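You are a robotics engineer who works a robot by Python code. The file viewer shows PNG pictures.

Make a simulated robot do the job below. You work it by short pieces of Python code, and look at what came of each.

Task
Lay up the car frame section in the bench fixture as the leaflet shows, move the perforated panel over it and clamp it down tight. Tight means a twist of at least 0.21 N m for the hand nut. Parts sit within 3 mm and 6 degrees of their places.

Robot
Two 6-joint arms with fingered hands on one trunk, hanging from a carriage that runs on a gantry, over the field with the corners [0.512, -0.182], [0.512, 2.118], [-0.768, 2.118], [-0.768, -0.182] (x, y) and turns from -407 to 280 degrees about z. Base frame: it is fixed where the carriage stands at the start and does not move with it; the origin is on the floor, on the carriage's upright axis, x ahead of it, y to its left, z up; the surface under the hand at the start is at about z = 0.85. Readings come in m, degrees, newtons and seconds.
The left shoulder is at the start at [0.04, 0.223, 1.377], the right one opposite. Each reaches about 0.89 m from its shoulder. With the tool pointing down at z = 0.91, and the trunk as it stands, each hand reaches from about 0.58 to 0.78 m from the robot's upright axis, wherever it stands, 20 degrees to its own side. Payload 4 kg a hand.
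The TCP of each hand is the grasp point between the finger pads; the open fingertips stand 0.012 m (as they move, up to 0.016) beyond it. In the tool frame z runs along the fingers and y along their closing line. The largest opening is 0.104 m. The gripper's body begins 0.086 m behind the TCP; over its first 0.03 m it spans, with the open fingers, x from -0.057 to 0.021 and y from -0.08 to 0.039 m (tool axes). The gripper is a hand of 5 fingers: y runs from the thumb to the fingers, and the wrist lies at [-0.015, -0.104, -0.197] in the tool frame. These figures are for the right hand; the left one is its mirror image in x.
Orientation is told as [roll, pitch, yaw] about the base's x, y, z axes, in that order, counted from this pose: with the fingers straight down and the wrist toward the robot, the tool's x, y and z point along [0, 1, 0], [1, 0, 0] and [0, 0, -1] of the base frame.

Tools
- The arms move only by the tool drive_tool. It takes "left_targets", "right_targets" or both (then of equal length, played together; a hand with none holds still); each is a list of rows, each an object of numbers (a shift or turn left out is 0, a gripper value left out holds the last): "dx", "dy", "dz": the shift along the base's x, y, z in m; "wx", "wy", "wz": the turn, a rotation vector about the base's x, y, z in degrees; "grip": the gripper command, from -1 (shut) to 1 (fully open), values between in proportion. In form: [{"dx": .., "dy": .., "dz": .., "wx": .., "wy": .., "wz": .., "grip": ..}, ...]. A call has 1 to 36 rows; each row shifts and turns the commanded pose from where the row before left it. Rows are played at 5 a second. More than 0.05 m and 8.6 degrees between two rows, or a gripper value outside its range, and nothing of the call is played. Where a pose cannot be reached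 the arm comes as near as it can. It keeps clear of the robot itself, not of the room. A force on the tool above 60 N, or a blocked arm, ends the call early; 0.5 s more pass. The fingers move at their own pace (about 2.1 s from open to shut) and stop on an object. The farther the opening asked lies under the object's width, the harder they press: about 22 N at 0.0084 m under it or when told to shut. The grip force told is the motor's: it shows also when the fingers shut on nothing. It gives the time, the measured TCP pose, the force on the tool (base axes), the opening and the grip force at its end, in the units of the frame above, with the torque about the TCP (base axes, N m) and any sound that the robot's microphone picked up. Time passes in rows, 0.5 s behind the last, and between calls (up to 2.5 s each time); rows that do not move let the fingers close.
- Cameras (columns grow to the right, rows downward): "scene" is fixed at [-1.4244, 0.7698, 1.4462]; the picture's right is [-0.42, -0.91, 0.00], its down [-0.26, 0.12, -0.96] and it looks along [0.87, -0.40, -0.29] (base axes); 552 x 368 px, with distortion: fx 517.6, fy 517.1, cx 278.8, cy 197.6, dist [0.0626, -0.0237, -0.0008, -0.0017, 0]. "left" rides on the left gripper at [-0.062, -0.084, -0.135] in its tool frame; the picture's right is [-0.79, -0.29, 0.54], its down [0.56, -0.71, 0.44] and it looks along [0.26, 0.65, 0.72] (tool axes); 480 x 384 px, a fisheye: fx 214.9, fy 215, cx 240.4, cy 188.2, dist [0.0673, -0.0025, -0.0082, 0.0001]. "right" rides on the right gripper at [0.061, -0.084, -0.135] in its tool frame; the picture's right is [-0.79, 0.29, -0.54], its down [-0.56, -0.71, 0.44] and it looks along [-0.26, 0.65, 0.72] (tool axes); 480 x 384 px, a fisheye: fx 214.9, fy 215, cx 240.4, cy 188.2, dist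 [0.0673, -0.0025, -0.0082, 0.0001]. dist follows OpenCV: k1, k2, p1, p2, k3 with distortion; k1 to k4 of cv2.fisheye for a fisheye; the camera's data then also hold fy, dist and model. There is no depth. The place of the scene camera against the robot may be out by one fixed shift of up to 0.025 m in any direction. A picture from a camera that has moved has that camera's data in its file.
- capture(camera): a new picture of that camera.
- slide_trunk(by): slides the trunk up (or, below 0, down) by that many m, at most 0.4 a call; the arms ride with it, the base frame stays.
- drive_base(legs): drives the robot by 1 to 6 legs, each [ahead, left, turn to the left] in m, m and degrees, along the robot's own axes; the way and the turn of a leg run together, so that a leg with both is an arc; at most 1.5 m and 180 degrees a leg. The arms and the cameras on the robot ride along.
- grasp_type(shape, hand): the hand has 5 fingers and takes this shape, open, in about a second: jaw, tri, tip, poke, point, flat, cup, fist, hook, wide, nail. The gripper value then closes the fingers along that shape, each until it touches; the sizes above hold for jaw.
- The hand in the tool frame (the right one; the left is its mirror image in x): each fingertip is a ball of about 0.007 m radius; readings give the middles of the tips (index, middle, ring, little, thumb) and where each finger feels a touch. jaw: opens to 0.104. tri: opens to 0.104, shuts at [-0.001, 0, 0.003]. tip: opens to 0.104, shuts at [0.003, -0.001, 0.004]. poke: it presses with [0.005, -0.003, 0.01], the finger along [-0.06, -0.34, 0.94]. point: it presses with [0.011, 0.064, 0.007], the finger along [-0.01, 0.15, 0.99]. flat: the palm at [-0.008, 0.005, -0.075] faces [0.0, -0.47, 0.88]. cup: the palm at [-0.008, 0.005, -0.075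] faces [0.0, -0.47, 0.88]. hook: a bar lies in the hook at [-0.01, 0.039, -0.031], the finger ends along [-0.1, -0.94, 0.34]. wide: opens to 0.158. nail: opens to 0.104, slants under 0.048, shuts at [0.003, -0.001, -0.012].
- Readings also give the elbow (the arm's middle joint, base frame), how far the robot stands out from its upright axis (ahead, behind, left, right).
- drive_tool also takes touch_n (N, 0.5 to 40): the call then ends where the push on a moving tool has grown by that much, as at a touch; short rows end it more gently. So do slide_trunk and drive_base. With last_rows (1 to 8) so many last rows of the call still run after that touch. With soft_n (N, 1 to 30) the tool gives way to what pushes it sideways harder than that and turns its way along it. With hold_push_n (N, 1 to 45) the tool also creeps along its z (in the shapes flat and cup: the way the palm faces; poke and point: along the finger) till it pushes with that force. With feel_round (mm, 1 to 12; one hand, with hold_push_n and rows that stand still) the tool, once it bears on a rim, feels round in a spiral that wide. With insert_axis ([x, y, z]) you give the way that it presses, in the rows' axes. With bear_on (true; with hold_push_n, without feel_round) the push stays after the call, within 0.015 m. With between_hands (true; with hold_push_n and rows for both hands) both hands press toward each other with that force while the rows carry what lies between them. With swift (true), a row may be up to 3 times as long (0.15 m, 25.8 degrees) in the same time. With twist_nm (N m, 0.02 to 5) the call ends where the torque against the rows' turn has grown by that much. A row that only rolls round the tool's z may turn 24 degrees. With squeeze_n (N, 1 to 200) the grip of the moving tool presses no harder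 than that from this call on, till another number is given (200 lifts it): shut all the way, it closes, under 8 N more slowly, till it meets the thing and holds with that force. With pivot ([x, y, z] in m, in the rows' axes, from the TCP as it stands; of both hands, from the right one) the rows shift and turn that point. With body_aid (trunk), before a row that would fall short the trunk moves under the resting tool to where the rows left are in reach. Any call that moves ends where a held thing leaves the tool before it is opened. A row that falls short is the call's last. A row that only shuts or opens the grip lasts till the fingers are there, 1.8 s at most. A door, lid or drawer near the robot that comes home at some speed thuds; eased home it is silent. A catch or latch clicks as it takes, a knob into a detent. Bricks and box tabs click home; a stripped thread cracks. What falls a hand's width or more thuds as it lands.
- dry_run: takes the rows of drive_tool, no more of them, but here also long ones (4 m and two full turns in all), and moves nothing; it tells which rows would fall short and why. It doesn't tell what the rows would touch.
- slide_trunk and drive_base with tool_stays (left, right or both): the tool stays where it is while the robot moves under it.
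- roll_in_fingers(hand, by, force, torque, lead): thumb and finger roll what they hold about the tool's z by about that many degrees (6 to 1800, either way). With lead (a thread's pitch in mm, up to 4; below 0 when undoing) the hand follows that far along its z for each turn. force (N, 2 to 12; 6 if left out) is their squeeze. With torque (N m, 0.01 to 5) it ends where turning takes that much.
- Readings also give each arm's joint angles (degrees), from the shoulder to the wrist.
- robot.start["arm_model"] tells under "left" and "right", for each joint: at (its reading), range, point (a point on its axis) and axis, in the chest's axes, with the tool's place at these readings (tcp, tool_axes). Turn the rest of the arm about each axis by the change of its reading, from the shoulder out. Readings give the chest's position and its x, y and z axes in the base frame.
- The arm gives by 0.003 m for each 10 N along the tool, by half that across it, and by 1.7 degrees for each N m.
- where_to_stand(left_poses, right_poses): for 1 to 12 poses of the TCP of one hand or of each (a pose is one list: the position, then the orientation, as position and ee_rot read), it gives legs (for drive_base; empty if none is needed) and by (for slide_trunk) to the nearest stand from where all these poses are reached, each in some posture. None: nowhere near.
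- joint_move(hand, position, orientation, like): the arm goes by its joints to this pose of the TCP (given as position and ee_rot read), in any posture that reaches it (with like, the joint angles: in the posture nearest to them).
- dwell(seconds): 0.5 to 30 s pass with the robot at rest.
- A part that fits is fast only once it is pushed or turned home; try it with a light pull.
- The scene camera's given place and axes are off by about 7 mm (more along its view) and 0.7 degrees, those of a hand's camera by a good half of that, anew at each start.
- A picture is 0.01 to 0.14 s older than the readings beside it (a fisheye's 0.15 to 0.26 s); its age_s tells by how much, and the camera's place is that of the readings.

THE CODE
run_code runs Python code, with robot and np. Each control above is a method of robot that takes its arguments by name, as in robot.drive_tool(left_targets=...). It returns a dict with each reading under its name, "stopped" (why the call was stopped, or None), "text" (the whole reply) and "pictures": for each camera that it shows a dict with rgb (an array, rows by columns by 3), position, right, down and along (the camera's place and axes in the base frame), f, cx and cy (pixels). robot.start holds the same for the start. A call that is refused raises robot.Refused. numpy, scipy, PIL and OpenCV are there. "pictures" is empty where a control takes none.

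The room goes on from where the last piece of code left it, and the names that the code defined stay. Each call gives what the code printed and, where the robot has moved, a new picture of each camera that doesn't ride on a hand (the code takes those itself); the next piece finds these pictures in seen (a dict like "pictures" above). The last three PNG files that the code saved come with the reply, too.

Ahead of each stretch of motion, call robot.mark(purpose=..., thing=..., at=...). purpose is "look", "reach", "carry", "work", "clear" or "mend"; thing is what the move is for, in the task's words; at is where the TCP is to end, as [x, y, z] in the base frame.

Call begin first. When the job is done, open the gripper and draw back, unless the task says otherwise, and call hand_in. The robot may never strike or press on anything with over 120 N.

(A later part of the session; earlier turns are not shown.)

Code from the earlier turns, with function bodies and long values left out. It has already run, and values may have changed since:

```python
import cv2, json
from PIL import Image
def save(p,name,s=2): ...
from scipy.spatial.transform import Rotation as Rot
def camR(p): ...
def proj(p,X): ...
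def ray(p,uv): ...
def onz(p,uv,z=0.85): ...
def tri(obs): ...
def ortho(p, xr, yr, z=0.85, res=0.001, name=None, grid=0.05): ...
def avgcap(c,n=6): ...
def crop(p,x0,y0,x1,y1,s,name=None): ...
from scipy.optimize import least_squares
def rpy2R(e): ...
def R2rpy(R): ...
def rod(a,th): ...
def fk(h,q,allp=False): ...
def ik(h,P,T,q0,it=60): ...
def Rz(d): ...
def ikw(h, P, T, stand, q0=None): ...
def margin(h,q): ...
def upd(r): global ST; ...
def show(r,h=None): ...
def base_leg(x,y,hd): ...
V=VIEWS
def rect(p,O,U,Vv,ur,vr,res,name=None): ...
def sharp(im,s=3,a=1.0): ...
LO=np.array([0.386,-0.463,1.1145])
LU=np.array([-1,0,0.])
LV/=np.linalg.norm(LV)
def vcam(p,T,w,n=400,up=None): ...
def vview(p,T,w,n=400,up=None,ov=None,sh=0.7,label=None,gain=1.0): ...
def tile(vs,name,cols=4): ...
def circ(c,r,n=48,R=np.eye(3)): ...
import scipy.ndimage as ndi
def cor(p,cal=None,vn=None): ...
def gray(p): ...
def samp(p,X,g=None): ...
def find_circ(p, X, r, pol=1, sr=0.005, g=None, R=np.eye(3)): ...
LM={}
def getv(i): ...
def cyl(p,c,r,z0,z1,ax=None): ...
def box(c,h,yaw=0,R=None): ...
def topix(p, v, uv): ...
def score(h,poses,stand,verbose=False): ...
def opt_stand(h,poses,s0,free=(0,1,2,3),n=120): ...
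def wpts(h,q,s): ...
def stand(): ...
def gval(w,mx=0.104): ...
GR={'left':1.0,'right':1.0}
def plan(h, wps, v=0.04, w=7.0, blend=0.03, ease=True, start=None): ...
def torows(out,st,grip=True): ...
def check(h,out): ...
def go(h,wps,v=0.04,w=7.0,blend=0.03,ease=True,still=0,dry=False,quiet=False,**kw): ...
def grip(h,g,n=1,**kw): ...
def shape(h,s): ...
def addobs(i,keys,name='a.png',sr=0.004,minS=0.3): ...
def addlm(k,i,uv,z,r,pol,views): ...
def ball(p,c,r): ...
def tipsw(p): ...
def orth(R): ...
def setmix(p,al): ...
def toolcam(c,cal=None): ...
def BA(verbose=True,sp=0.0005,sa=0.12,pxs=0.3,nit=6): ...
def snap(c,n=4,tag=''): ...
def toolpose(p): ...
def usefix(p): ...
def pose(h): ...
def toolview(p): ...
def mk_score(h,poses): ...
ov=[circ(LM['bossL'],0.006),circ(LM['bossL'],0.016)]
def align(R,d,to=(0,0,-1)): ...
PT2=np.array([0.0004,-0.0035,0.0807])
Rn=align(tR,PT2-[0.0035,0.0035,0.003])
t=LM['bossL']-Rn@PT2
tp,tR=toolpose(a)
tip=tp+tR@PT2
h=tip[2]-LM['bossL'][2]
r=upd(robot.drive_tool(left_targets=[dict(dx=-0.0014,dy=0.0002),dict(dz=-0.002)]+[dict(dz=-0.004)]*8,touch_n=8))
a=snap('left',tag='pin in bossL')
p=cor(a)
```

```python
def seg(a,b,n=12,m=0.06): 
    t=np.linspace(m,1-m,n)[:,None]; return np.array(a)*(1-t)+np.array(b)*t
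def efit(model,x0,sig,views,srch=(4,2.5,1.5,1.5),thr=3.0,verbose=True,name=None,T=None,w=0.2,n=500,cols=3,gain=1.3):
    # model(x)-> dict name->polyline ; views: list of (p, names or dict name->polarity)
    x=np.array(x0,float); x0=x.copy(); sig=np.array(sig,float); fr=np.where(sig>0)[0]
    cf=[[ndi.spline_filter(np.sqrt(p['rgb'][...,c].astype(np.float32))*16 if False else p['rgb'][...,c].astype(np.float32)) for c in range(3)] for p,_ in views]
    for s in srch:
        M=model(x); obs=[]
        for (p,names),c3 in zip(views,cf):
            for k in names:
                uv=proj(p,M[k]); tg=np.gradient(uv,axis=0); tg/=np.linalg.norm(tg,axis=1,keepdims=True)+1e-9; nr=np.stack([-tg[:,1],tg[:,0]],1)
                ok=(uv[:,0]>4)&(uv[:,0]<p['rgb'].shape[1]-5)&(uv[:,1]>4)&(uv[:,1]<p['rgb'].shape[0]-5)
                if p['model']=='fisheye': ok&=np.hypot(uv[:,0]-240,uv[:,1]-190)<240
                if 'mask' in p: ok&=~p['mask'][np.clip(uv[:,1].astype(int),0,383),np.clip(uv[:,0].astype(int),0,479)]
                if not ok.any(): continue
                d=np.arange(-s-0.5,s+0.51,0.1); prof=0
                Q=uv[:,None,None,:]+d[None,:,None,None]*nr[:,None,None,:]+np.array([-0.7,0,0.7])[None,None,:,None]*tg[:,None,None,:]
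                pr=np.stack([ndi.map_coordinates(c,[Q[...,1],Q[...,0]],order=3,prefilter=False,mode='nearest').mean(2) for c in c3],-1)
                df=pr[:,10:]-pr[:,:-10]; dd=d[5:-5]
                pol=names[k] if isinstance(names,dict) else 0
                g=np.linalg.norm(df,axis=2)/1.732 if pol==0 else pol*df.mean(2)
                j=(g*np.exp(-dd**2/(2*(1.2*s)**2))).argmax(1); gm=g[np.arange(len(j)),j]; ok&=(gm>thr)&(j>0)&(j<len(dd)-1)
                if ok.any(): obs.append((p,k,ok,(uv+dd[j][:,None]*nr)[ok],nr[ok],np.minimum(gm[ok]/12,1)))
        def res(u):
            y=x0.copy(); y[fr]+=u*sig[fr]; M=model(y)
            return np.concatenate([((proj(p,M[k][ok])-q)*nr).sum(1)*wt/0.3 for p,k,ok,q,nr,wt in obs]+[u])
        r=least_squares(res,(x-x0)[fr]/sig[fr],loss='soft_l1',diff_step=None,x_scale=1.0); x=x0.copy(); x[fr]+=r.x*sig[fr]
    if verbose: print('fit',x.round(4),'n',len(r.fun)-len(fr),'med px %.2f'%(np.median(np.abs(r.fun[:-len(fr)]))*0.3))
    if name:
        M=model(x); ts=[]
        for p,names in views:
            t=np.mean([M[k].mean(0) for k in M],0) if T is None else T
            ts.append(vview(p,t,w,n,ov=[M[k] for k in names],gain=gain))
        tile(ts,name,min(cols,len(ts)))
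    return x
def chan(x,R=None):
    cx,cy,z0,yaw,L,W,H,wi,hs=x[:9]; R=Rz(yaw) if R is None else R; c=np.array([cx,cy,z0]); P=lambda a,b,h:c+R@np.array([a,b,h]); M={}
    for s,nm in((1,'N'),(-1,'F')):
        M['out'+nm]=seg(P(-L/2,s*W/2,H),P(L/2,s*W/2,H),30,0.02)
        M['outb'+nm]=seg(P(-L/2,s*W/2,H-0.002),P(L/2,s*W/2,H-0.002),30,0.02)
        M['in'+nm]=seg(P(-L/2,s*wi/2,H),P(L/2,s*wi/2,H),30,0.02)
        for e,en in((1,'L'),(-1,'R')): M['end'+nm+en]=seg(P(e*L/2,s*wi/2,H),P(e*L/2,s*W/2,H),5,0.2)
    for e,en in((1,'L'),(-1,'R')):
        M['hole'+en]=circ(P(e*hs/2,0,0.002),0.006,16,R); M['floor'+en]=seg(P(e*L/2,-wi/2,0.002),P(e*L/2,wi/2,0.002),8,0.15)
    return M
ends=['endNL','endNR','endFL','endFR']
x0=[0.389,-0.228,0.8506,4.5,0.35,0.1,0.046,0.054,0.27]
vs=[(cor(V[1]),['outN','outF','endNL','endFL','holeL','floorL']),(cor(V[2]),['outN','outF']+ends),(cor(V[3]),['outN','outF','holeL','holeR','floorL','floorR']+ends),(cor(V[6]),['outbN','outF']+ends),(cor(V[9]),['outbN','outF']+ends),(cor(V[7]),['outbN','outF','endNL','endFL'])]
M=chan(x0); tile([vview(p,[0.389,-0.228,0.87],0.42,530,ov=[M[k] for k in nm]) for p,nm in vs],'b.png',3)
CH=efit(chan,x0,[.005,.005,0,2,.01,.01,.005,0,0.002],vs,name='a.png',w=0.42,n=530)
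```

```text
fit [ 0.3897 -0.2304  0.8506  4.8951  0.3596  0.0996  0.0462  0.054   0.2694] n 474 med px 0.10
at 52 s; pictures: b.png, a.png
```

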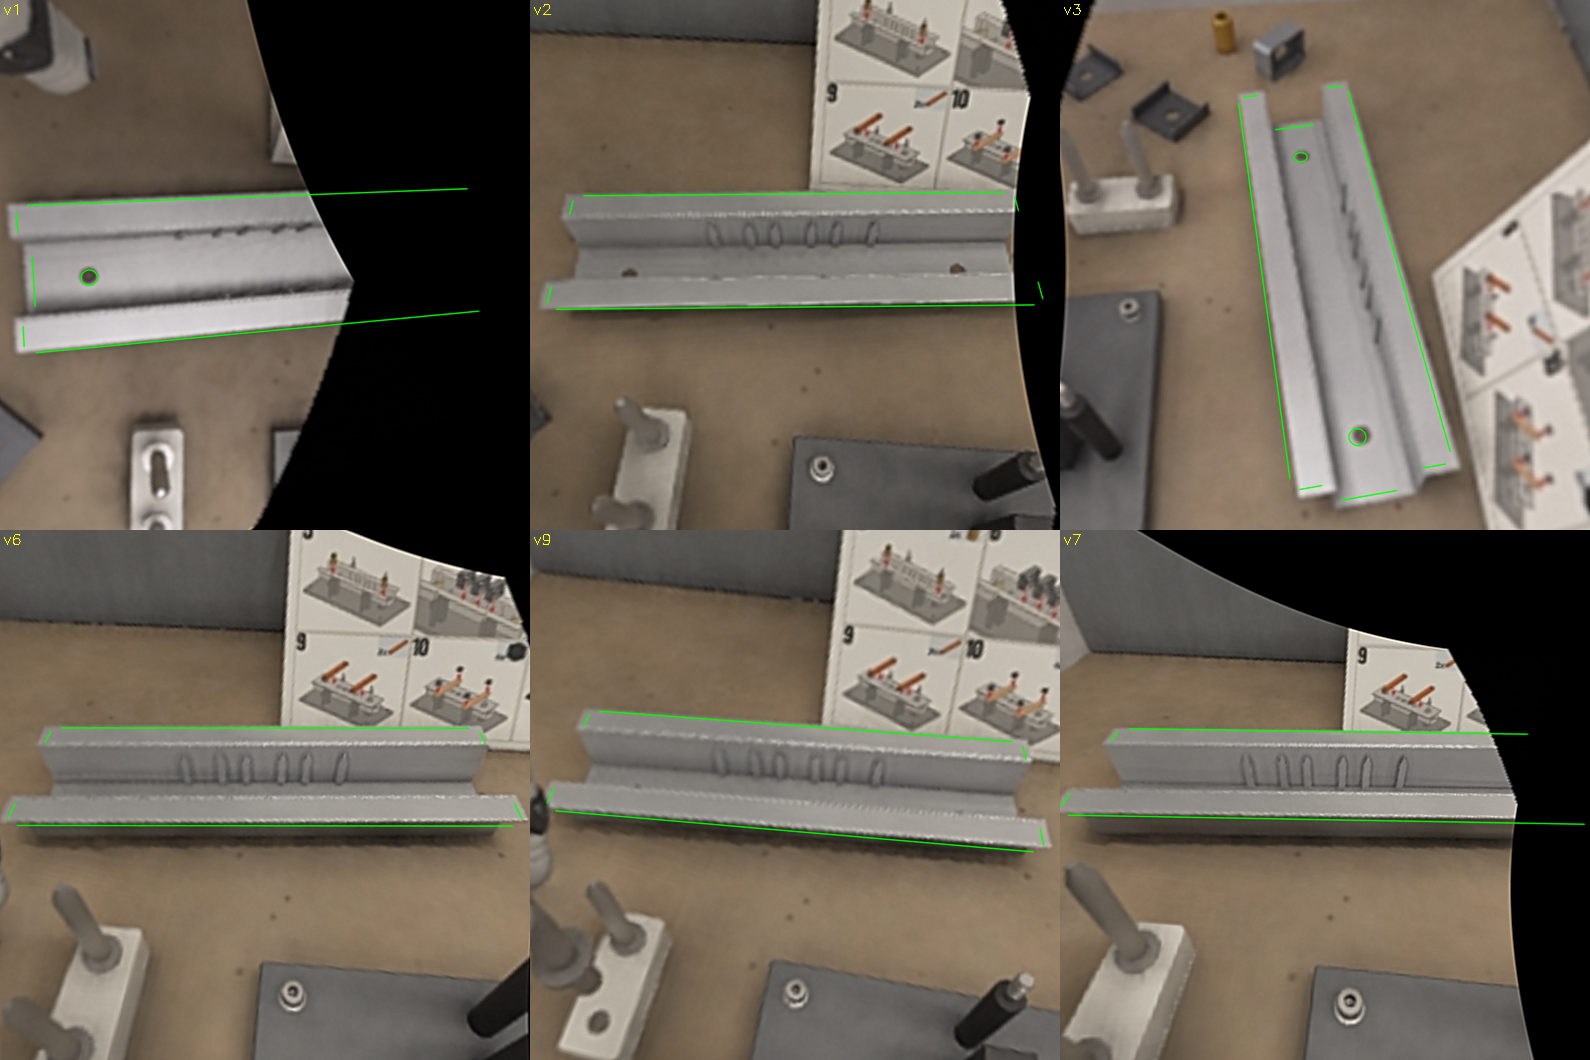

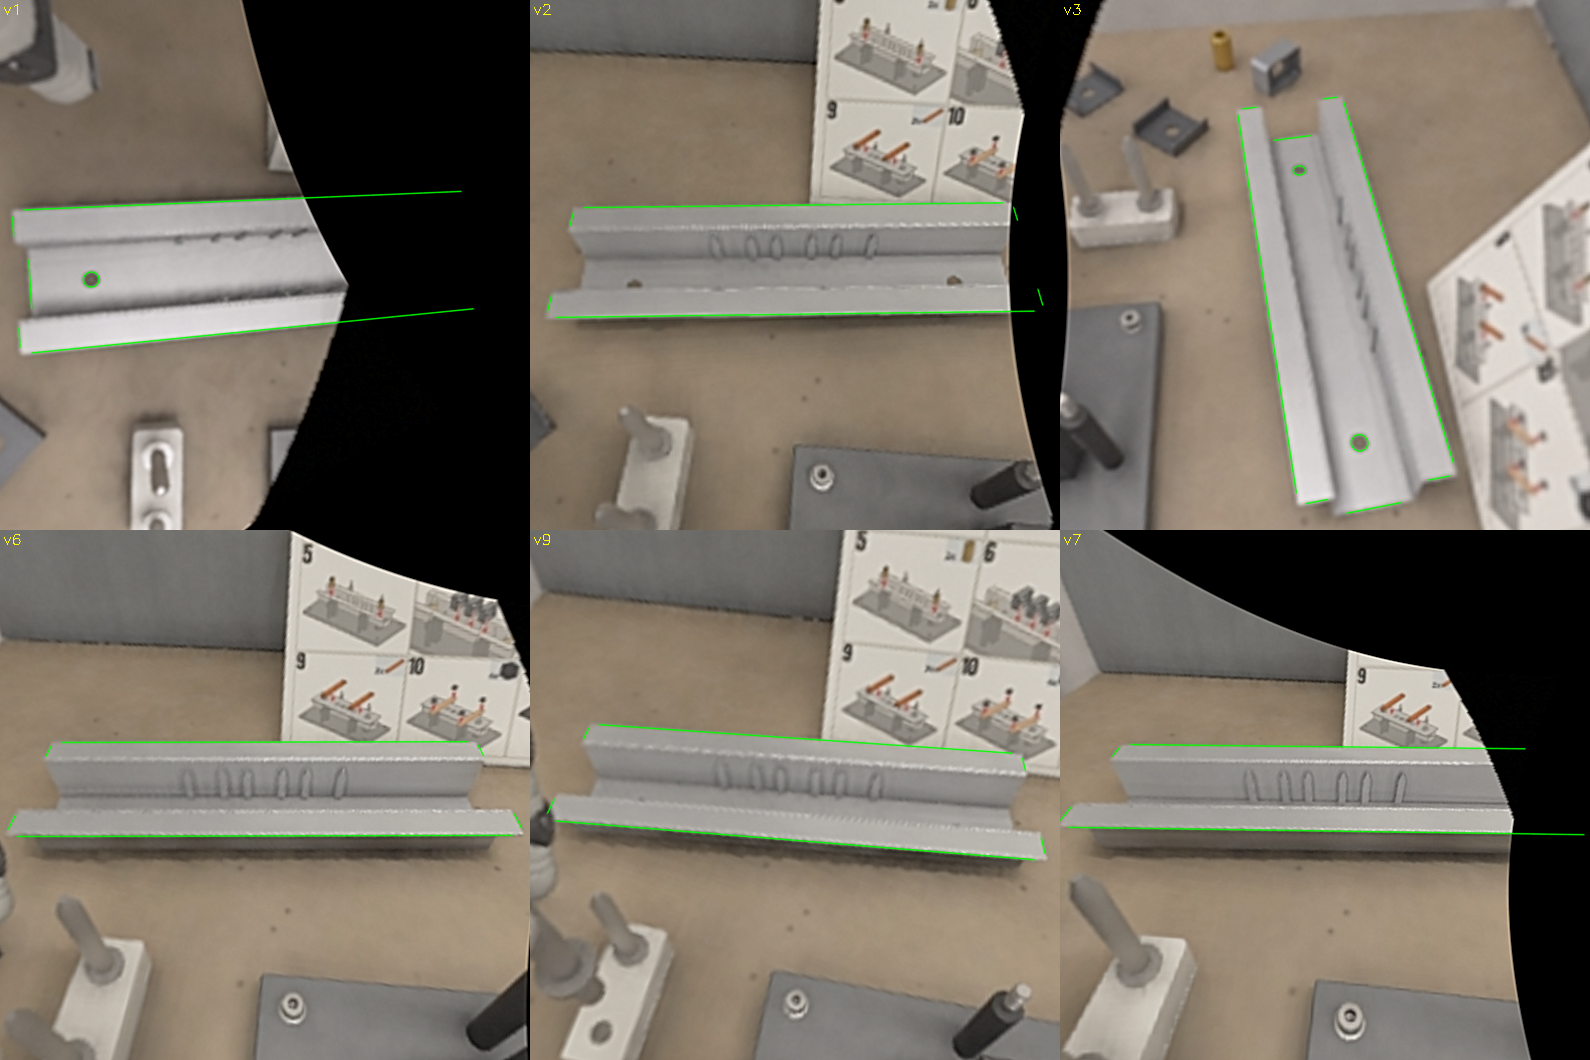

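```python
def brk(x,R=None):
    cx,cy,z0,yaw,L,W,H,t=x[:8]; R=Rz(yaw) if R is None else R; c=np.array([cx,cy,z0]); P=lambda a,b,h:c+R@np.array([a,b,h]); M={}
    for s,nm in((1,'p'),(-1,'m')):
        M['topo'+nm]=seg(P(-L/2,s*W/2,H),P(L/2,s*W/2,H),10,0.1); M['topi'+nm]=seg(P(-L/2,s*(W/2-t),H),P(L/2,s*(W/2-t),H),10,0.1)
        M['boto'+nm]=seg(P(-L/2,s*W/2,0.001),P(L/2,s*W/2,0.001),10,0.1)
        M['endt'+nm]=seg(P(s*L/2,-W/2+t,t),P(s*L/2,W/2-t,t),10,0.15); M['endb'+nm]=seg(P(s*L/2,-W/2+t,0),P(s*L/2,W/2-t,0),10,0.15)
    M['hole']=circ(P(0,0,t),0.0065,16,R)
    return M
def brk_vis(p,x):
    R=Rz(x[3]); c=R.T@(p['position']-np.array(x[:3])); n=[]
    for s,nm in((1,'p'),(-1,'m')):
        n.append(('boto' if s*c[1]>x[5]/2+0.02 else 'topo')+nm); n.append(('endb' if s*c[0]>x[4]/2 else 'endt')+nm)
    return n
x0=[0.5905,-0.0955,0.8506,-42,0.052,0.05,0.015,0.002]
vs=[(cor(V[i]),brk_vis(cor(V[i]),x0)) for i in (0,1,2,3,4,9)]
BRA=efit(brk,x0,[.002,.002,0,5,.004,.004,.004,0],vs,name='a.png',w=0.09,n=400)
x0=[0.658,-0.003,0.8506,47,0.052,0.05,0.015,0.002]
vs=[(cor(V[i]),brk_vis(cor(V[i]),x0)) for i in (0,1,4,9,16,17)]
BRB=efit(brk,x0,[.002,.002,0,5,.004,.004,.004,0],vs,name='b.png',w=0.09,n=400)
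ims=[sharp(rect(cor(V[i]),LO,LU,LV,(0.31,0.425),(0.025,0.125),0.0002),9,1.2) for i in (3,4,5,10,11,12)]
tile(ims,'c.png',3)
```

```text
fit [  0.5907  -0.0955   0.8506 -40.9246   0.0516   0.0561   0.0123   0.002 ] n 219 med px 0.11
fit [ 0.6579 -0.0033  0.8506 45.0611  0.0514  0.0558  0.0146  0.002 ] n 223 med px 0.11
at 52 s; pictures: a.png, b.png, c.png
```

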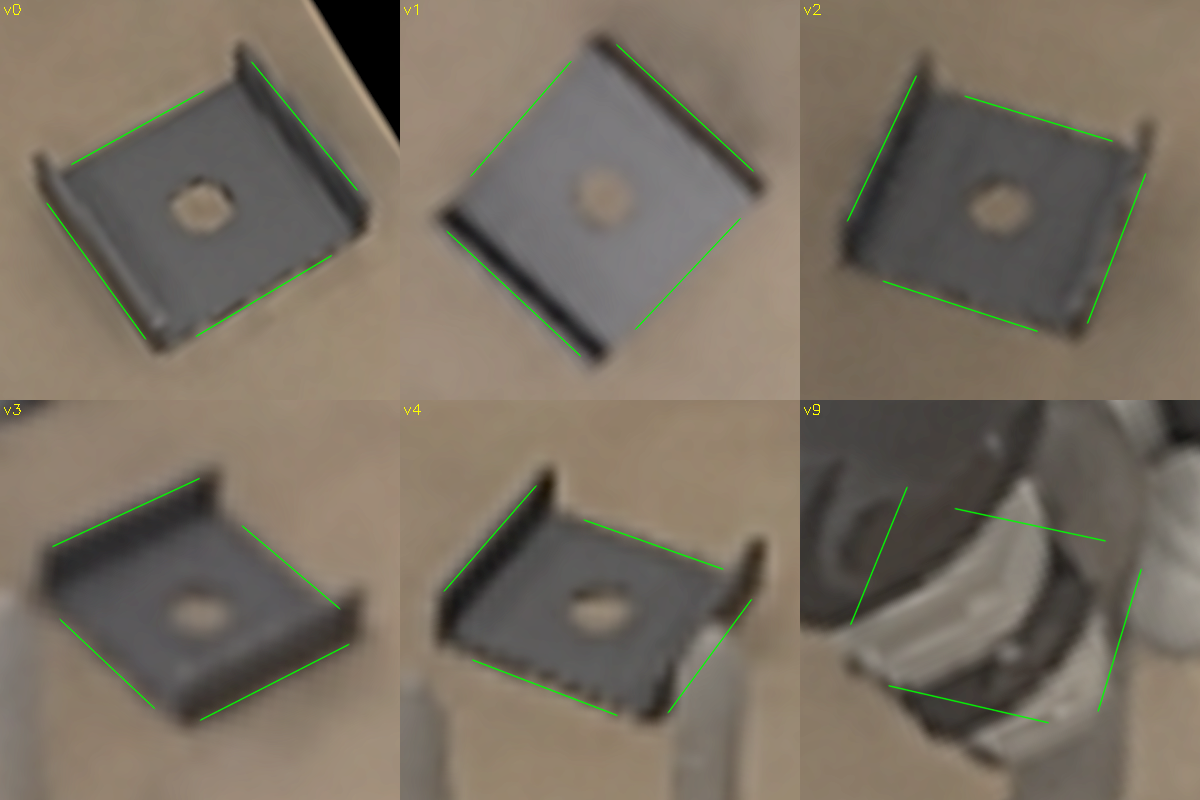

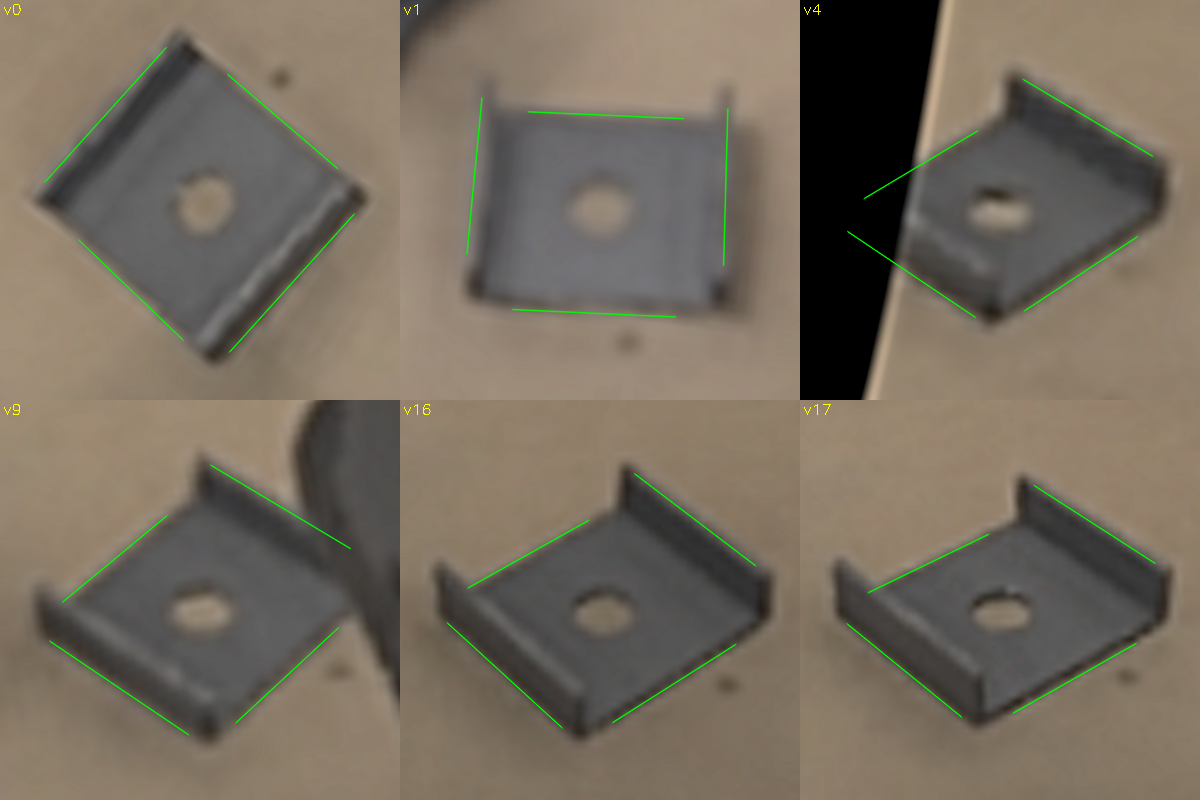

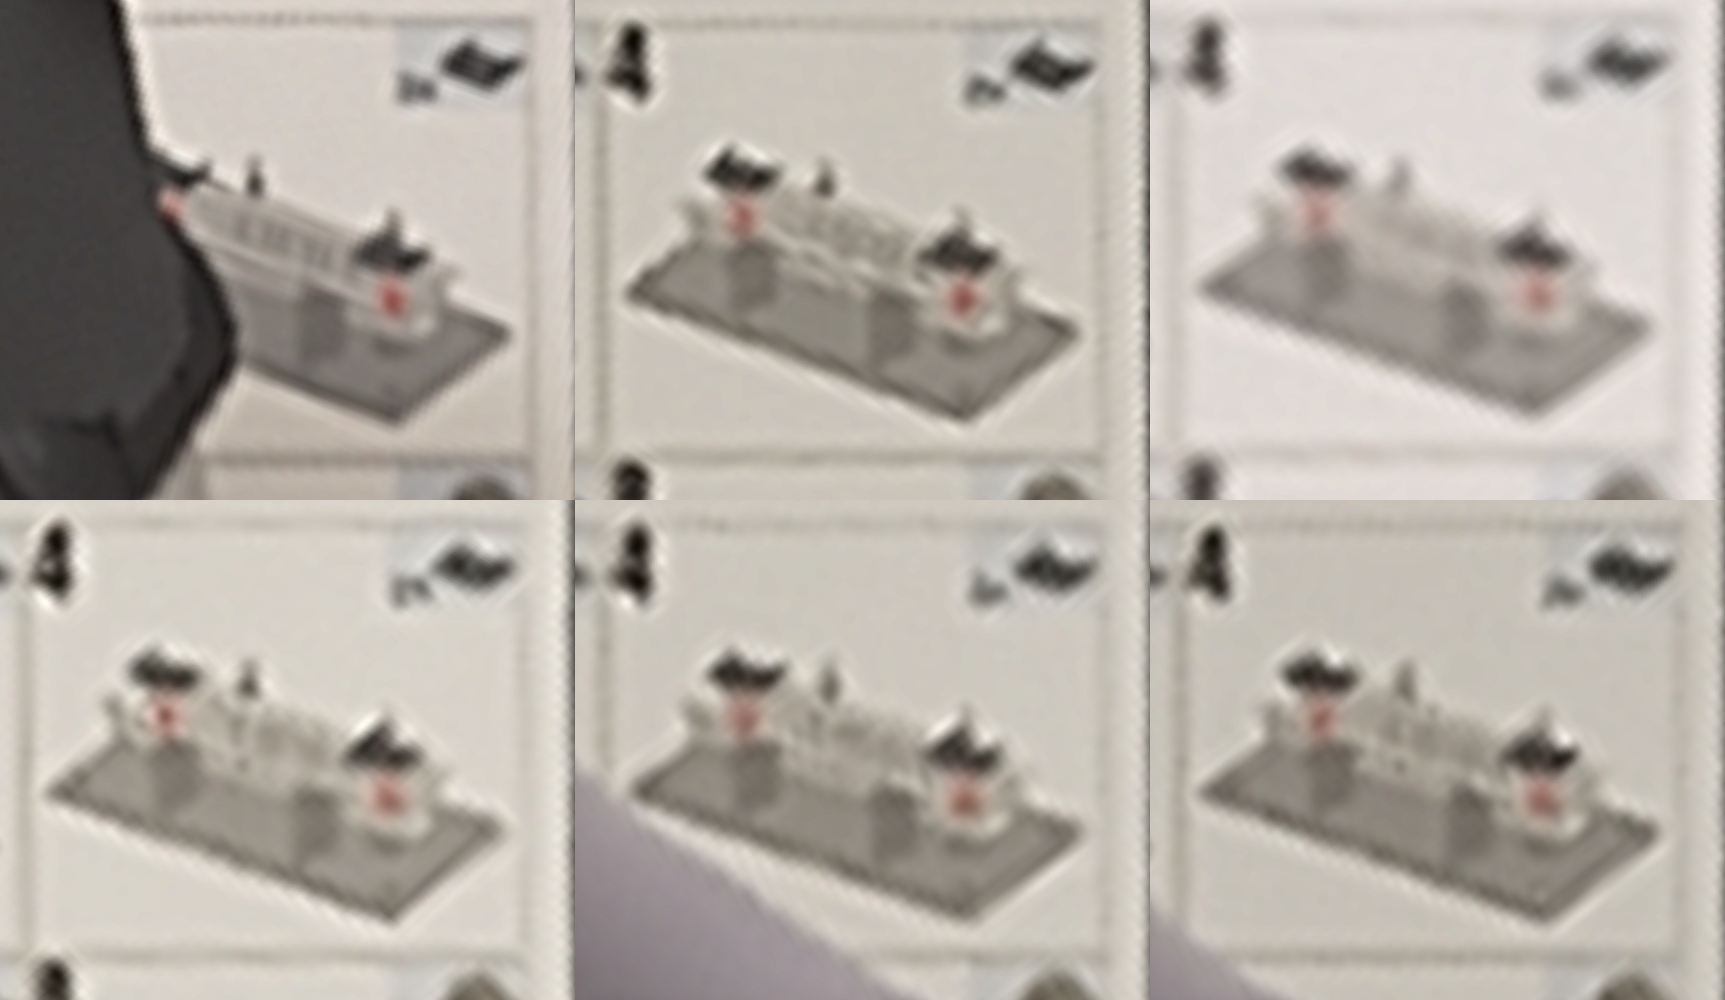

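```python
robot.mark(purpose='clear',thing='second locating pin',at=[0.302,0.006,1.02])
r=upd(robot.drive_tool(left_targets=[dict(grip=gval(0.03))])); GR['left']=gval(0.03); show(r,'left')
p0,_=pose('left')
robot.mark(purpose='reach',thing='hat channel',at=[0.385,-0.231,0.895])
r=go('left',[([p0[0],p0[1],1.015],None,None),([0.375,-0.19,1.03],-86,gval(0.09))],v=0.04,blend=0.012)
a=snap('left',tag='to channel'); 
shape('left','wide')
R=rpy2R([0,0,-90+CH[3]]); tc=np.array([CH[0],CH[1],0.895])-R@[0.005,0,0]
r=go('left',[(tc+[0,0,0.055],R,gval(0.126,0.158))],v=0.03); print(np.array(r['left_fingertips']))
b=snap('left',tag='above channel'); save(b,'l.png'); save(a,'a.png')
```

```text
stopped: None; time_s: 53.3; robot x, y, heading: [0.422, 0.6075, -135.2]; chest position: [0.4229, 0.6092, 1.3773]; left_position: [0.3028, 0.0069, 0.9499]; left_ee_rot: [2.2, -5.2, -90.3]; left_force: [-0.4, -0.8, -0.3]; left_wrist_torque: [0.02, 0.05, -0.01]; left_finger_gap: 0.0306; left_grip_force: 0.1; left_joint angles: [9.2, -2.6, 0.0, 98.4, -32.9, -77.6, 42.3]
  + left_mean force [-0.29, 0.04, 0.71]
  + right_mean force [0.17, -0.18, -0.04]
  + left joints allow a turn about the tool's z of [150.0, -80.0]
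check: rows 8 margin 20 err 0.0000 maxx 0.55 elbow z 1.04 wrist 81 [ 33.  24.   0.  75.  -3. -81.  41.]
stopped: None; time_s: 55.3; robot x, y, heading: [0.422, 0.6075, -135.2]; chest position: [0.4229, 0.6092, 1.3773]; left_position: [0.3741, -0.1922, 1.029]; left_ee_rot: [-0.1, 0.1, -85.9]; left_force: [0.3, 0.3, 0.1]; left_wrist_torque: [-0.03, 0.02, -0.01]; left_finger_gap: 0.0706; left_grip_force: 0.0; left_joint angles: [32.8, 24.2, 0.0, 74.9, -3.0, -80.8, 40.5]
  + left joints allow a turn about the tool's z of [100.0, -70.0]
tips [[-0.0141, 0.0837, -0.0161], [0.0093, 0.0848, -0.0145], [0.0328, 0.0795, -0.0159], [0.0575, 0.0686, -0.0286], [-0.0009, -0.0842, -0.0145]]
check: rows 5 margin 37 err 0.0000 maxx 0.55 elbow z 1.13 wrist 62 [ 38.  23.   0.  51.  -6. -62.  42.]
stopped: None; time_s: 57.9; robot x, y, heading: [0.422, 0.6075, -135.2]; chest position: [0.4227, 0.6092, 1.3773]; left_position: [0.3854, -0.2288, 0.9502]; left_ee_rot: [0.1, 0.1, -85.0]; left_force: [0.4, 0.0, 0.1]; left_wrist_torque: [0.01, -0.03, -0.03]; left_finger_gap: 0.1311; left_grip_force: 2.3; left_joint angles: [37.4, 23.0, 0.0, 51.7, -5.6, -62.1, 41.7]
  + left joints allow a turn about the tool's z of [60.0, -40.0]
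[[-0.0122  0.0703 -0.0034]
 [ 0.0094  0.07   -0.003 ]
 [ 0.0327  0.0711 -0.0069]
 [ 0.0571  0.0646 -0.0249]
 [ 0.     -0.0718 -0.0043]]
at 58 s; pictures: scene, l.png, a.png
```

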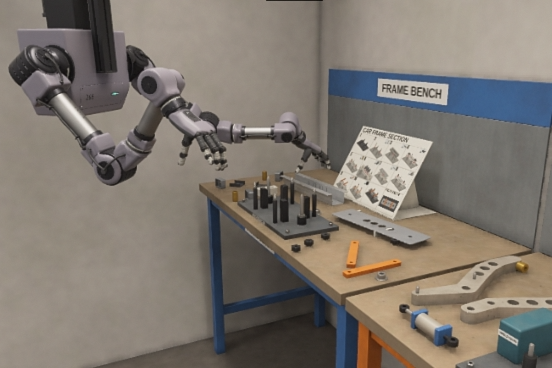

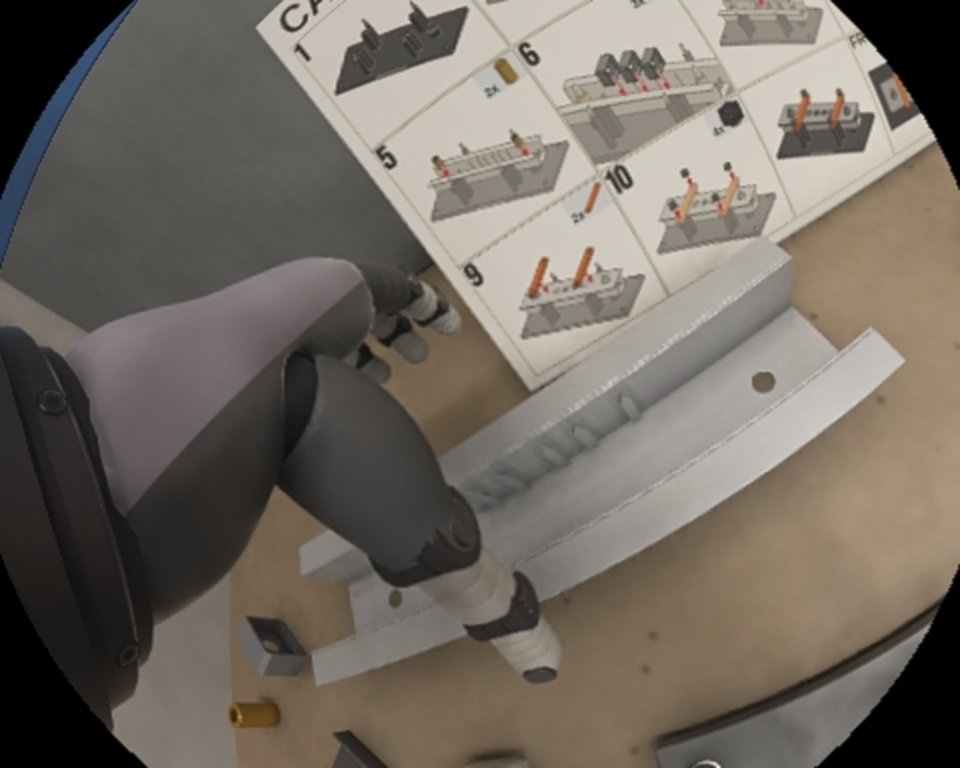

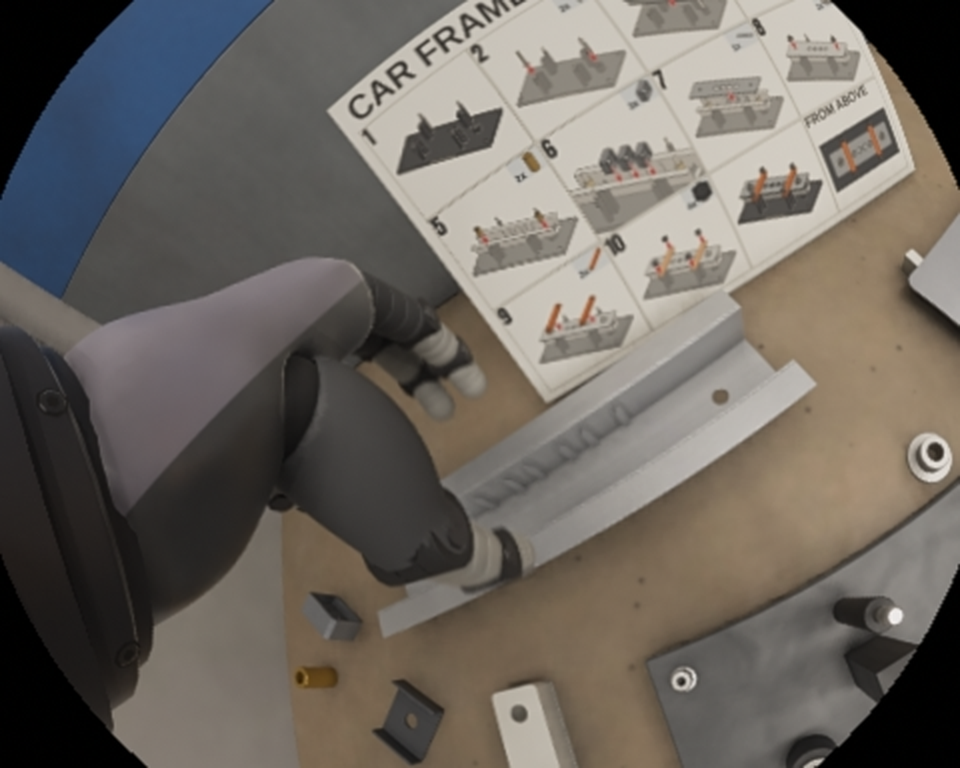

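```python
addobs(24,['scrFL','sp3','sp4','sp6','colA','slvA','brA'],None); addobs(25,['sp3','sp4','sp6','slvA'],None); BA(False); usefix(V[25])
def handmask(p):
    # dark/hand region: polygon in 480x384 pixels, generous
    m=np.zeros((384,480),np.uint8); poly=np.array([[0,150],[150,120],[200,128],[240,160],[250,200],[240,235],[280,285],[290,345],[260,350],[215,315],[170,295],[140,265],[80,330],[60,384],[0,384]])
    if p['cam']=='right': poly=poly*[-1,1]+[479,0]
    cv2.fillPoly(m,[poly.astype(np.int32)],1); return m>0
for p in V: p['mask']=handmask(p)
vs=[(cor(V[1]),['outN','outF','endNL','endFL','holeL','floorL']),(cor(V[3]),['outN','outF','holeL','holeR','floorL','floorR']+ends),(cor(V[6]),['outbN','outF']+ends),(cor(V[24]),['outbN','outF','holeR','floorR']+ends),(cor(V[25]),['outbN','outF','holeR','holeL','floorR','floorL']+ends)]
CH=efit(chan,CH,[.003,.003,0,2,.003,.003,.003,0,0.002],vs,srch=(2,1.5))
p=cor(V[25]); Rc=Rz(CH[3]); c=np.array(CH[:3])
# section view at right end, and far wall view
im1=rect(p,c+Rc@[-0.18,0,0],Rc@[0,-1,0],[0,0,-1],(-0.06,0.06),(-0.06,0.02),0.00015)
im1=np.ascontiguousarray(im1)
for y in np.arange(-50,51,10): cv2.line(im1,(int((y+60)/0.15),0),(int((y+60)/0.15),533),(0,255,0),1) if abs(y) in(30,20,50) else None
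im2=rect(cor(V[7]),c+Rc@[0,-0.026,0],Rc@[-1,0,0],[0,0,-1],(-0.08,0.08),(-0.06,0.02),0.00015); im2=np.ascontiguousarray(im2)
for x in np.arange(-60,61,20): cv2.line(im2,(int((x+80)/0.15),0),(int((x+80)/0.15),40),(0,255,0),1)
Image.fromarray(np.hstack([im1,im2])).save('a.png')
Image.fromarray(sharp(rect(p,LO,LU,LV,(0,0.32),(0.1,0.3),0.0002),5,1)).save('b.png')
Image.fromarray(sharp(rect(cor(V[24]),LO,LU,LV,(0.1,0.425),(0.025,0.3),0.00022),6,1)).save('c.png')
```

```text
left [ 2.56  1.53 -1.01  0.37  0.34 -0.06] sd [0.48 0.49 0.77 0.08 0.07 0.06]
right [ 1.82  1.56  3.19 -0.05  0.02 -0.1 ] sd [0.96 0.89 1.26 0.14 0.17 0.1 ]
v 24 [ 0.1   0.22  0.02  0.04 -0.03  0.02] n 7 rms 0.10 []
v 25 [ 0.3  -0.53  0.09 -0.04 -0.01 -0.14] n 4 rms 0.15 []
bossL [0.3058 0.0028 0.8954] [0.4 0.5 1.1] 5
bossR [0.0361 0.0028 0.8954] [0.5 0.6 1.1] 4
sp1 [0.5687 0.0208 0.851 ] [0.6 0.5 1. ] 6
true pose [ 0.3851 -0.2294  0.9497] [  0.2047   0.0482 -85.1243] read [0.3854, -0.2288, 0.9502] [0.1, 0.1, -85.0]
fit [ 0.3896 -0.2302  0.8506  4.9148  0.3591  0.0995  0.0465  0.054   0.2693] n 434 med px 0.11
at 58 s; pictures: a.png, b.png, c.png
```

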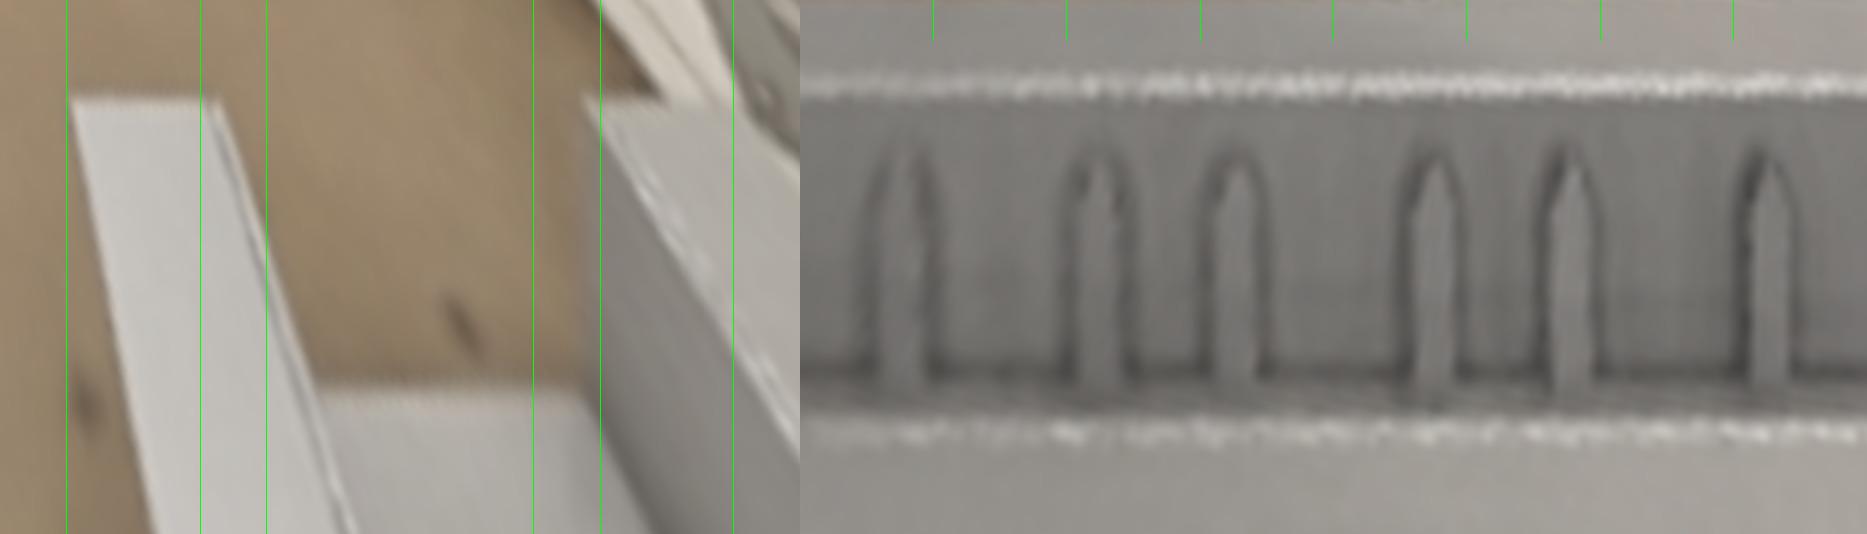

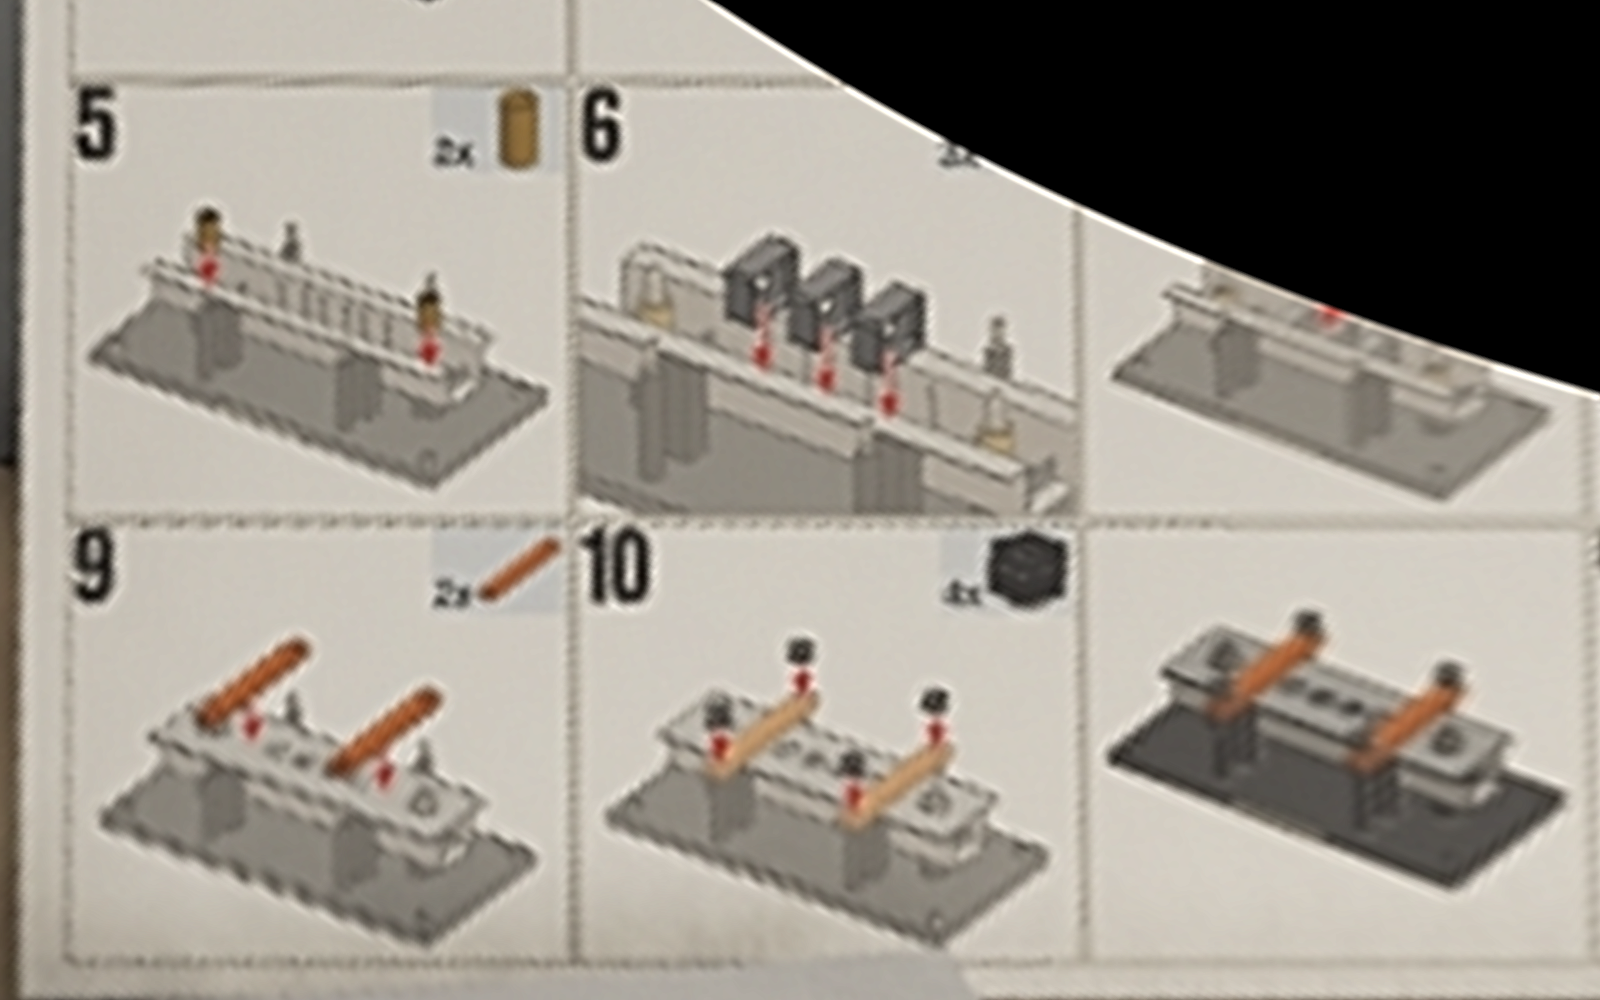

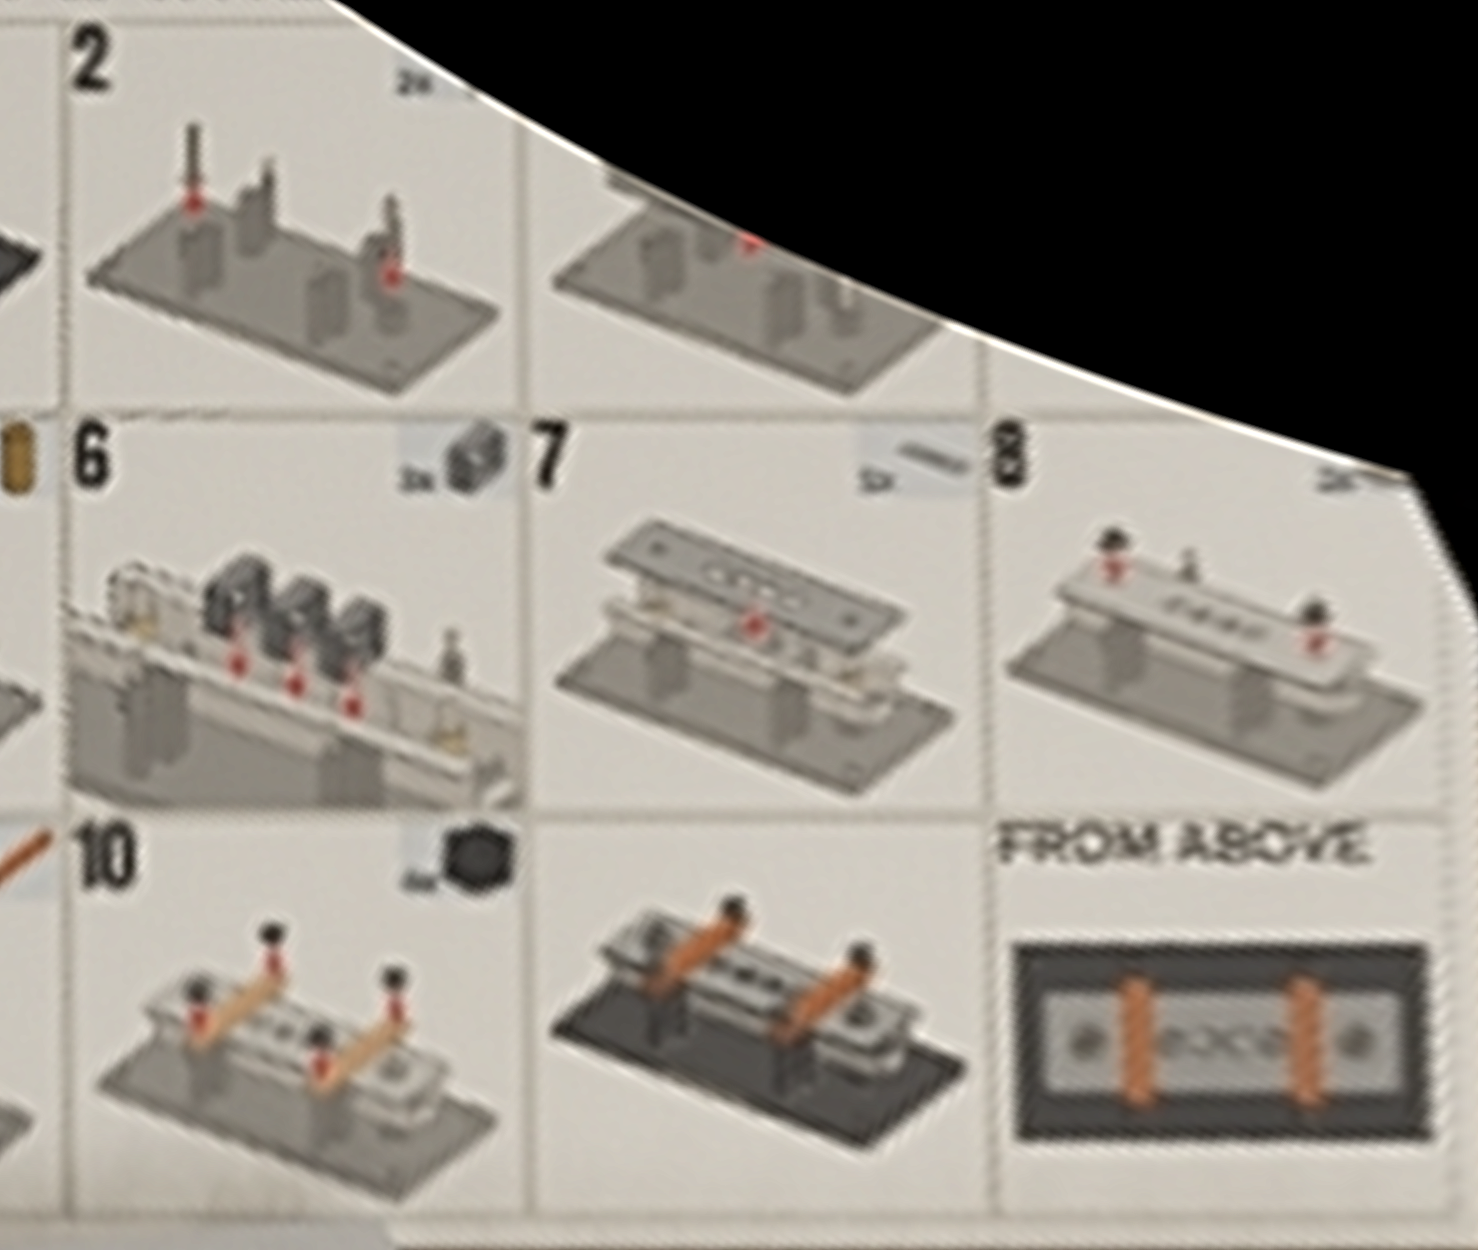

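```python
R=rpy2R([0,0,-90+CH[3]]); tc=np.array([CH[0],CH[1],0.8935])-R@[0.004,-0.0005,0]
r=go('left',[(tc,R,gval(0.114,0.158))],v=0.015)
r=grip('left',gval(0.07,0.158),5,squeeze_n=200)
a=snap('left',tag='grip channel'); save(a,'l.png')
```

```text
check: rows 5 margin 34 err 0.0000 maxx 0.55 elbow z 1.14 wrist 49 [ 40.  21.   0.  36.  -9. -49.  44.]
stopped: None; time_s: 59.6; robot x, y, heading: [0.422, 0.6075, -135.2]; chest position: [0.4229, 0.6092, 1.3773]; left_position: [0.3868, -0.2314, 0.8938]; left_ee_rot: [0.0, -0.3, -85.0]; left_force: [0.3, 0.3, 0.6]; left_wrist_torque: [-0.01, 0.0, 0.0]; left_finger_gap: 0.1155; left_grip_force: 0.2; left_joint angles: [39.8, 21.3, 0.0, 37.0, -9.1, -49.6, 44.5]
  + left joints allow a turn about the tool's z of [50.0, -20.0]
stopped: None; time_s: 61.2; robot x, y, heading: [0.422, 0.6075, -135.2]; chest position: [0.4228, 0.6091, 1.3773]; left_position: [0.3885, -0.2307, 0.8944]; left_ee_rot: [-0.1, 0.2, -85.0]; left_force: [-1.2, -0.1, 1.5]; left_wrist_torque: [0.28, 0.03, 0.12]; left_finger_gap: 0.0921; left_grip_force: 22.3; left_joint angles: [40.2, 21.3, 0.0, 36.8, -8.6, -50.0, 44.1]
  + left_mean force [-0.12, 0.3, 0.97]
  + left_touch [[-0.0105, 0.0485, -0.0001], [0.01, 0.0492, 0.0004], [0.0306, 0.0491, 0.0001], None, [0.0001, -0.0508, -0.0005]]
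  + right_mean force [-0.05, 0.11, 0.14]
  + left joints allow a turn about the tool's z of [50.0, -20.0]
tips [[-0.0099, 0.0526, 0.0044], [0.0095, 0.053, 0.0038], [0.0308, 0.0535, 0.0003], [0.053, 0.0454, -0.014], [-0.0001, -0.0574, 0.0017]]
at 61 s; pictures: scene, l.png
```

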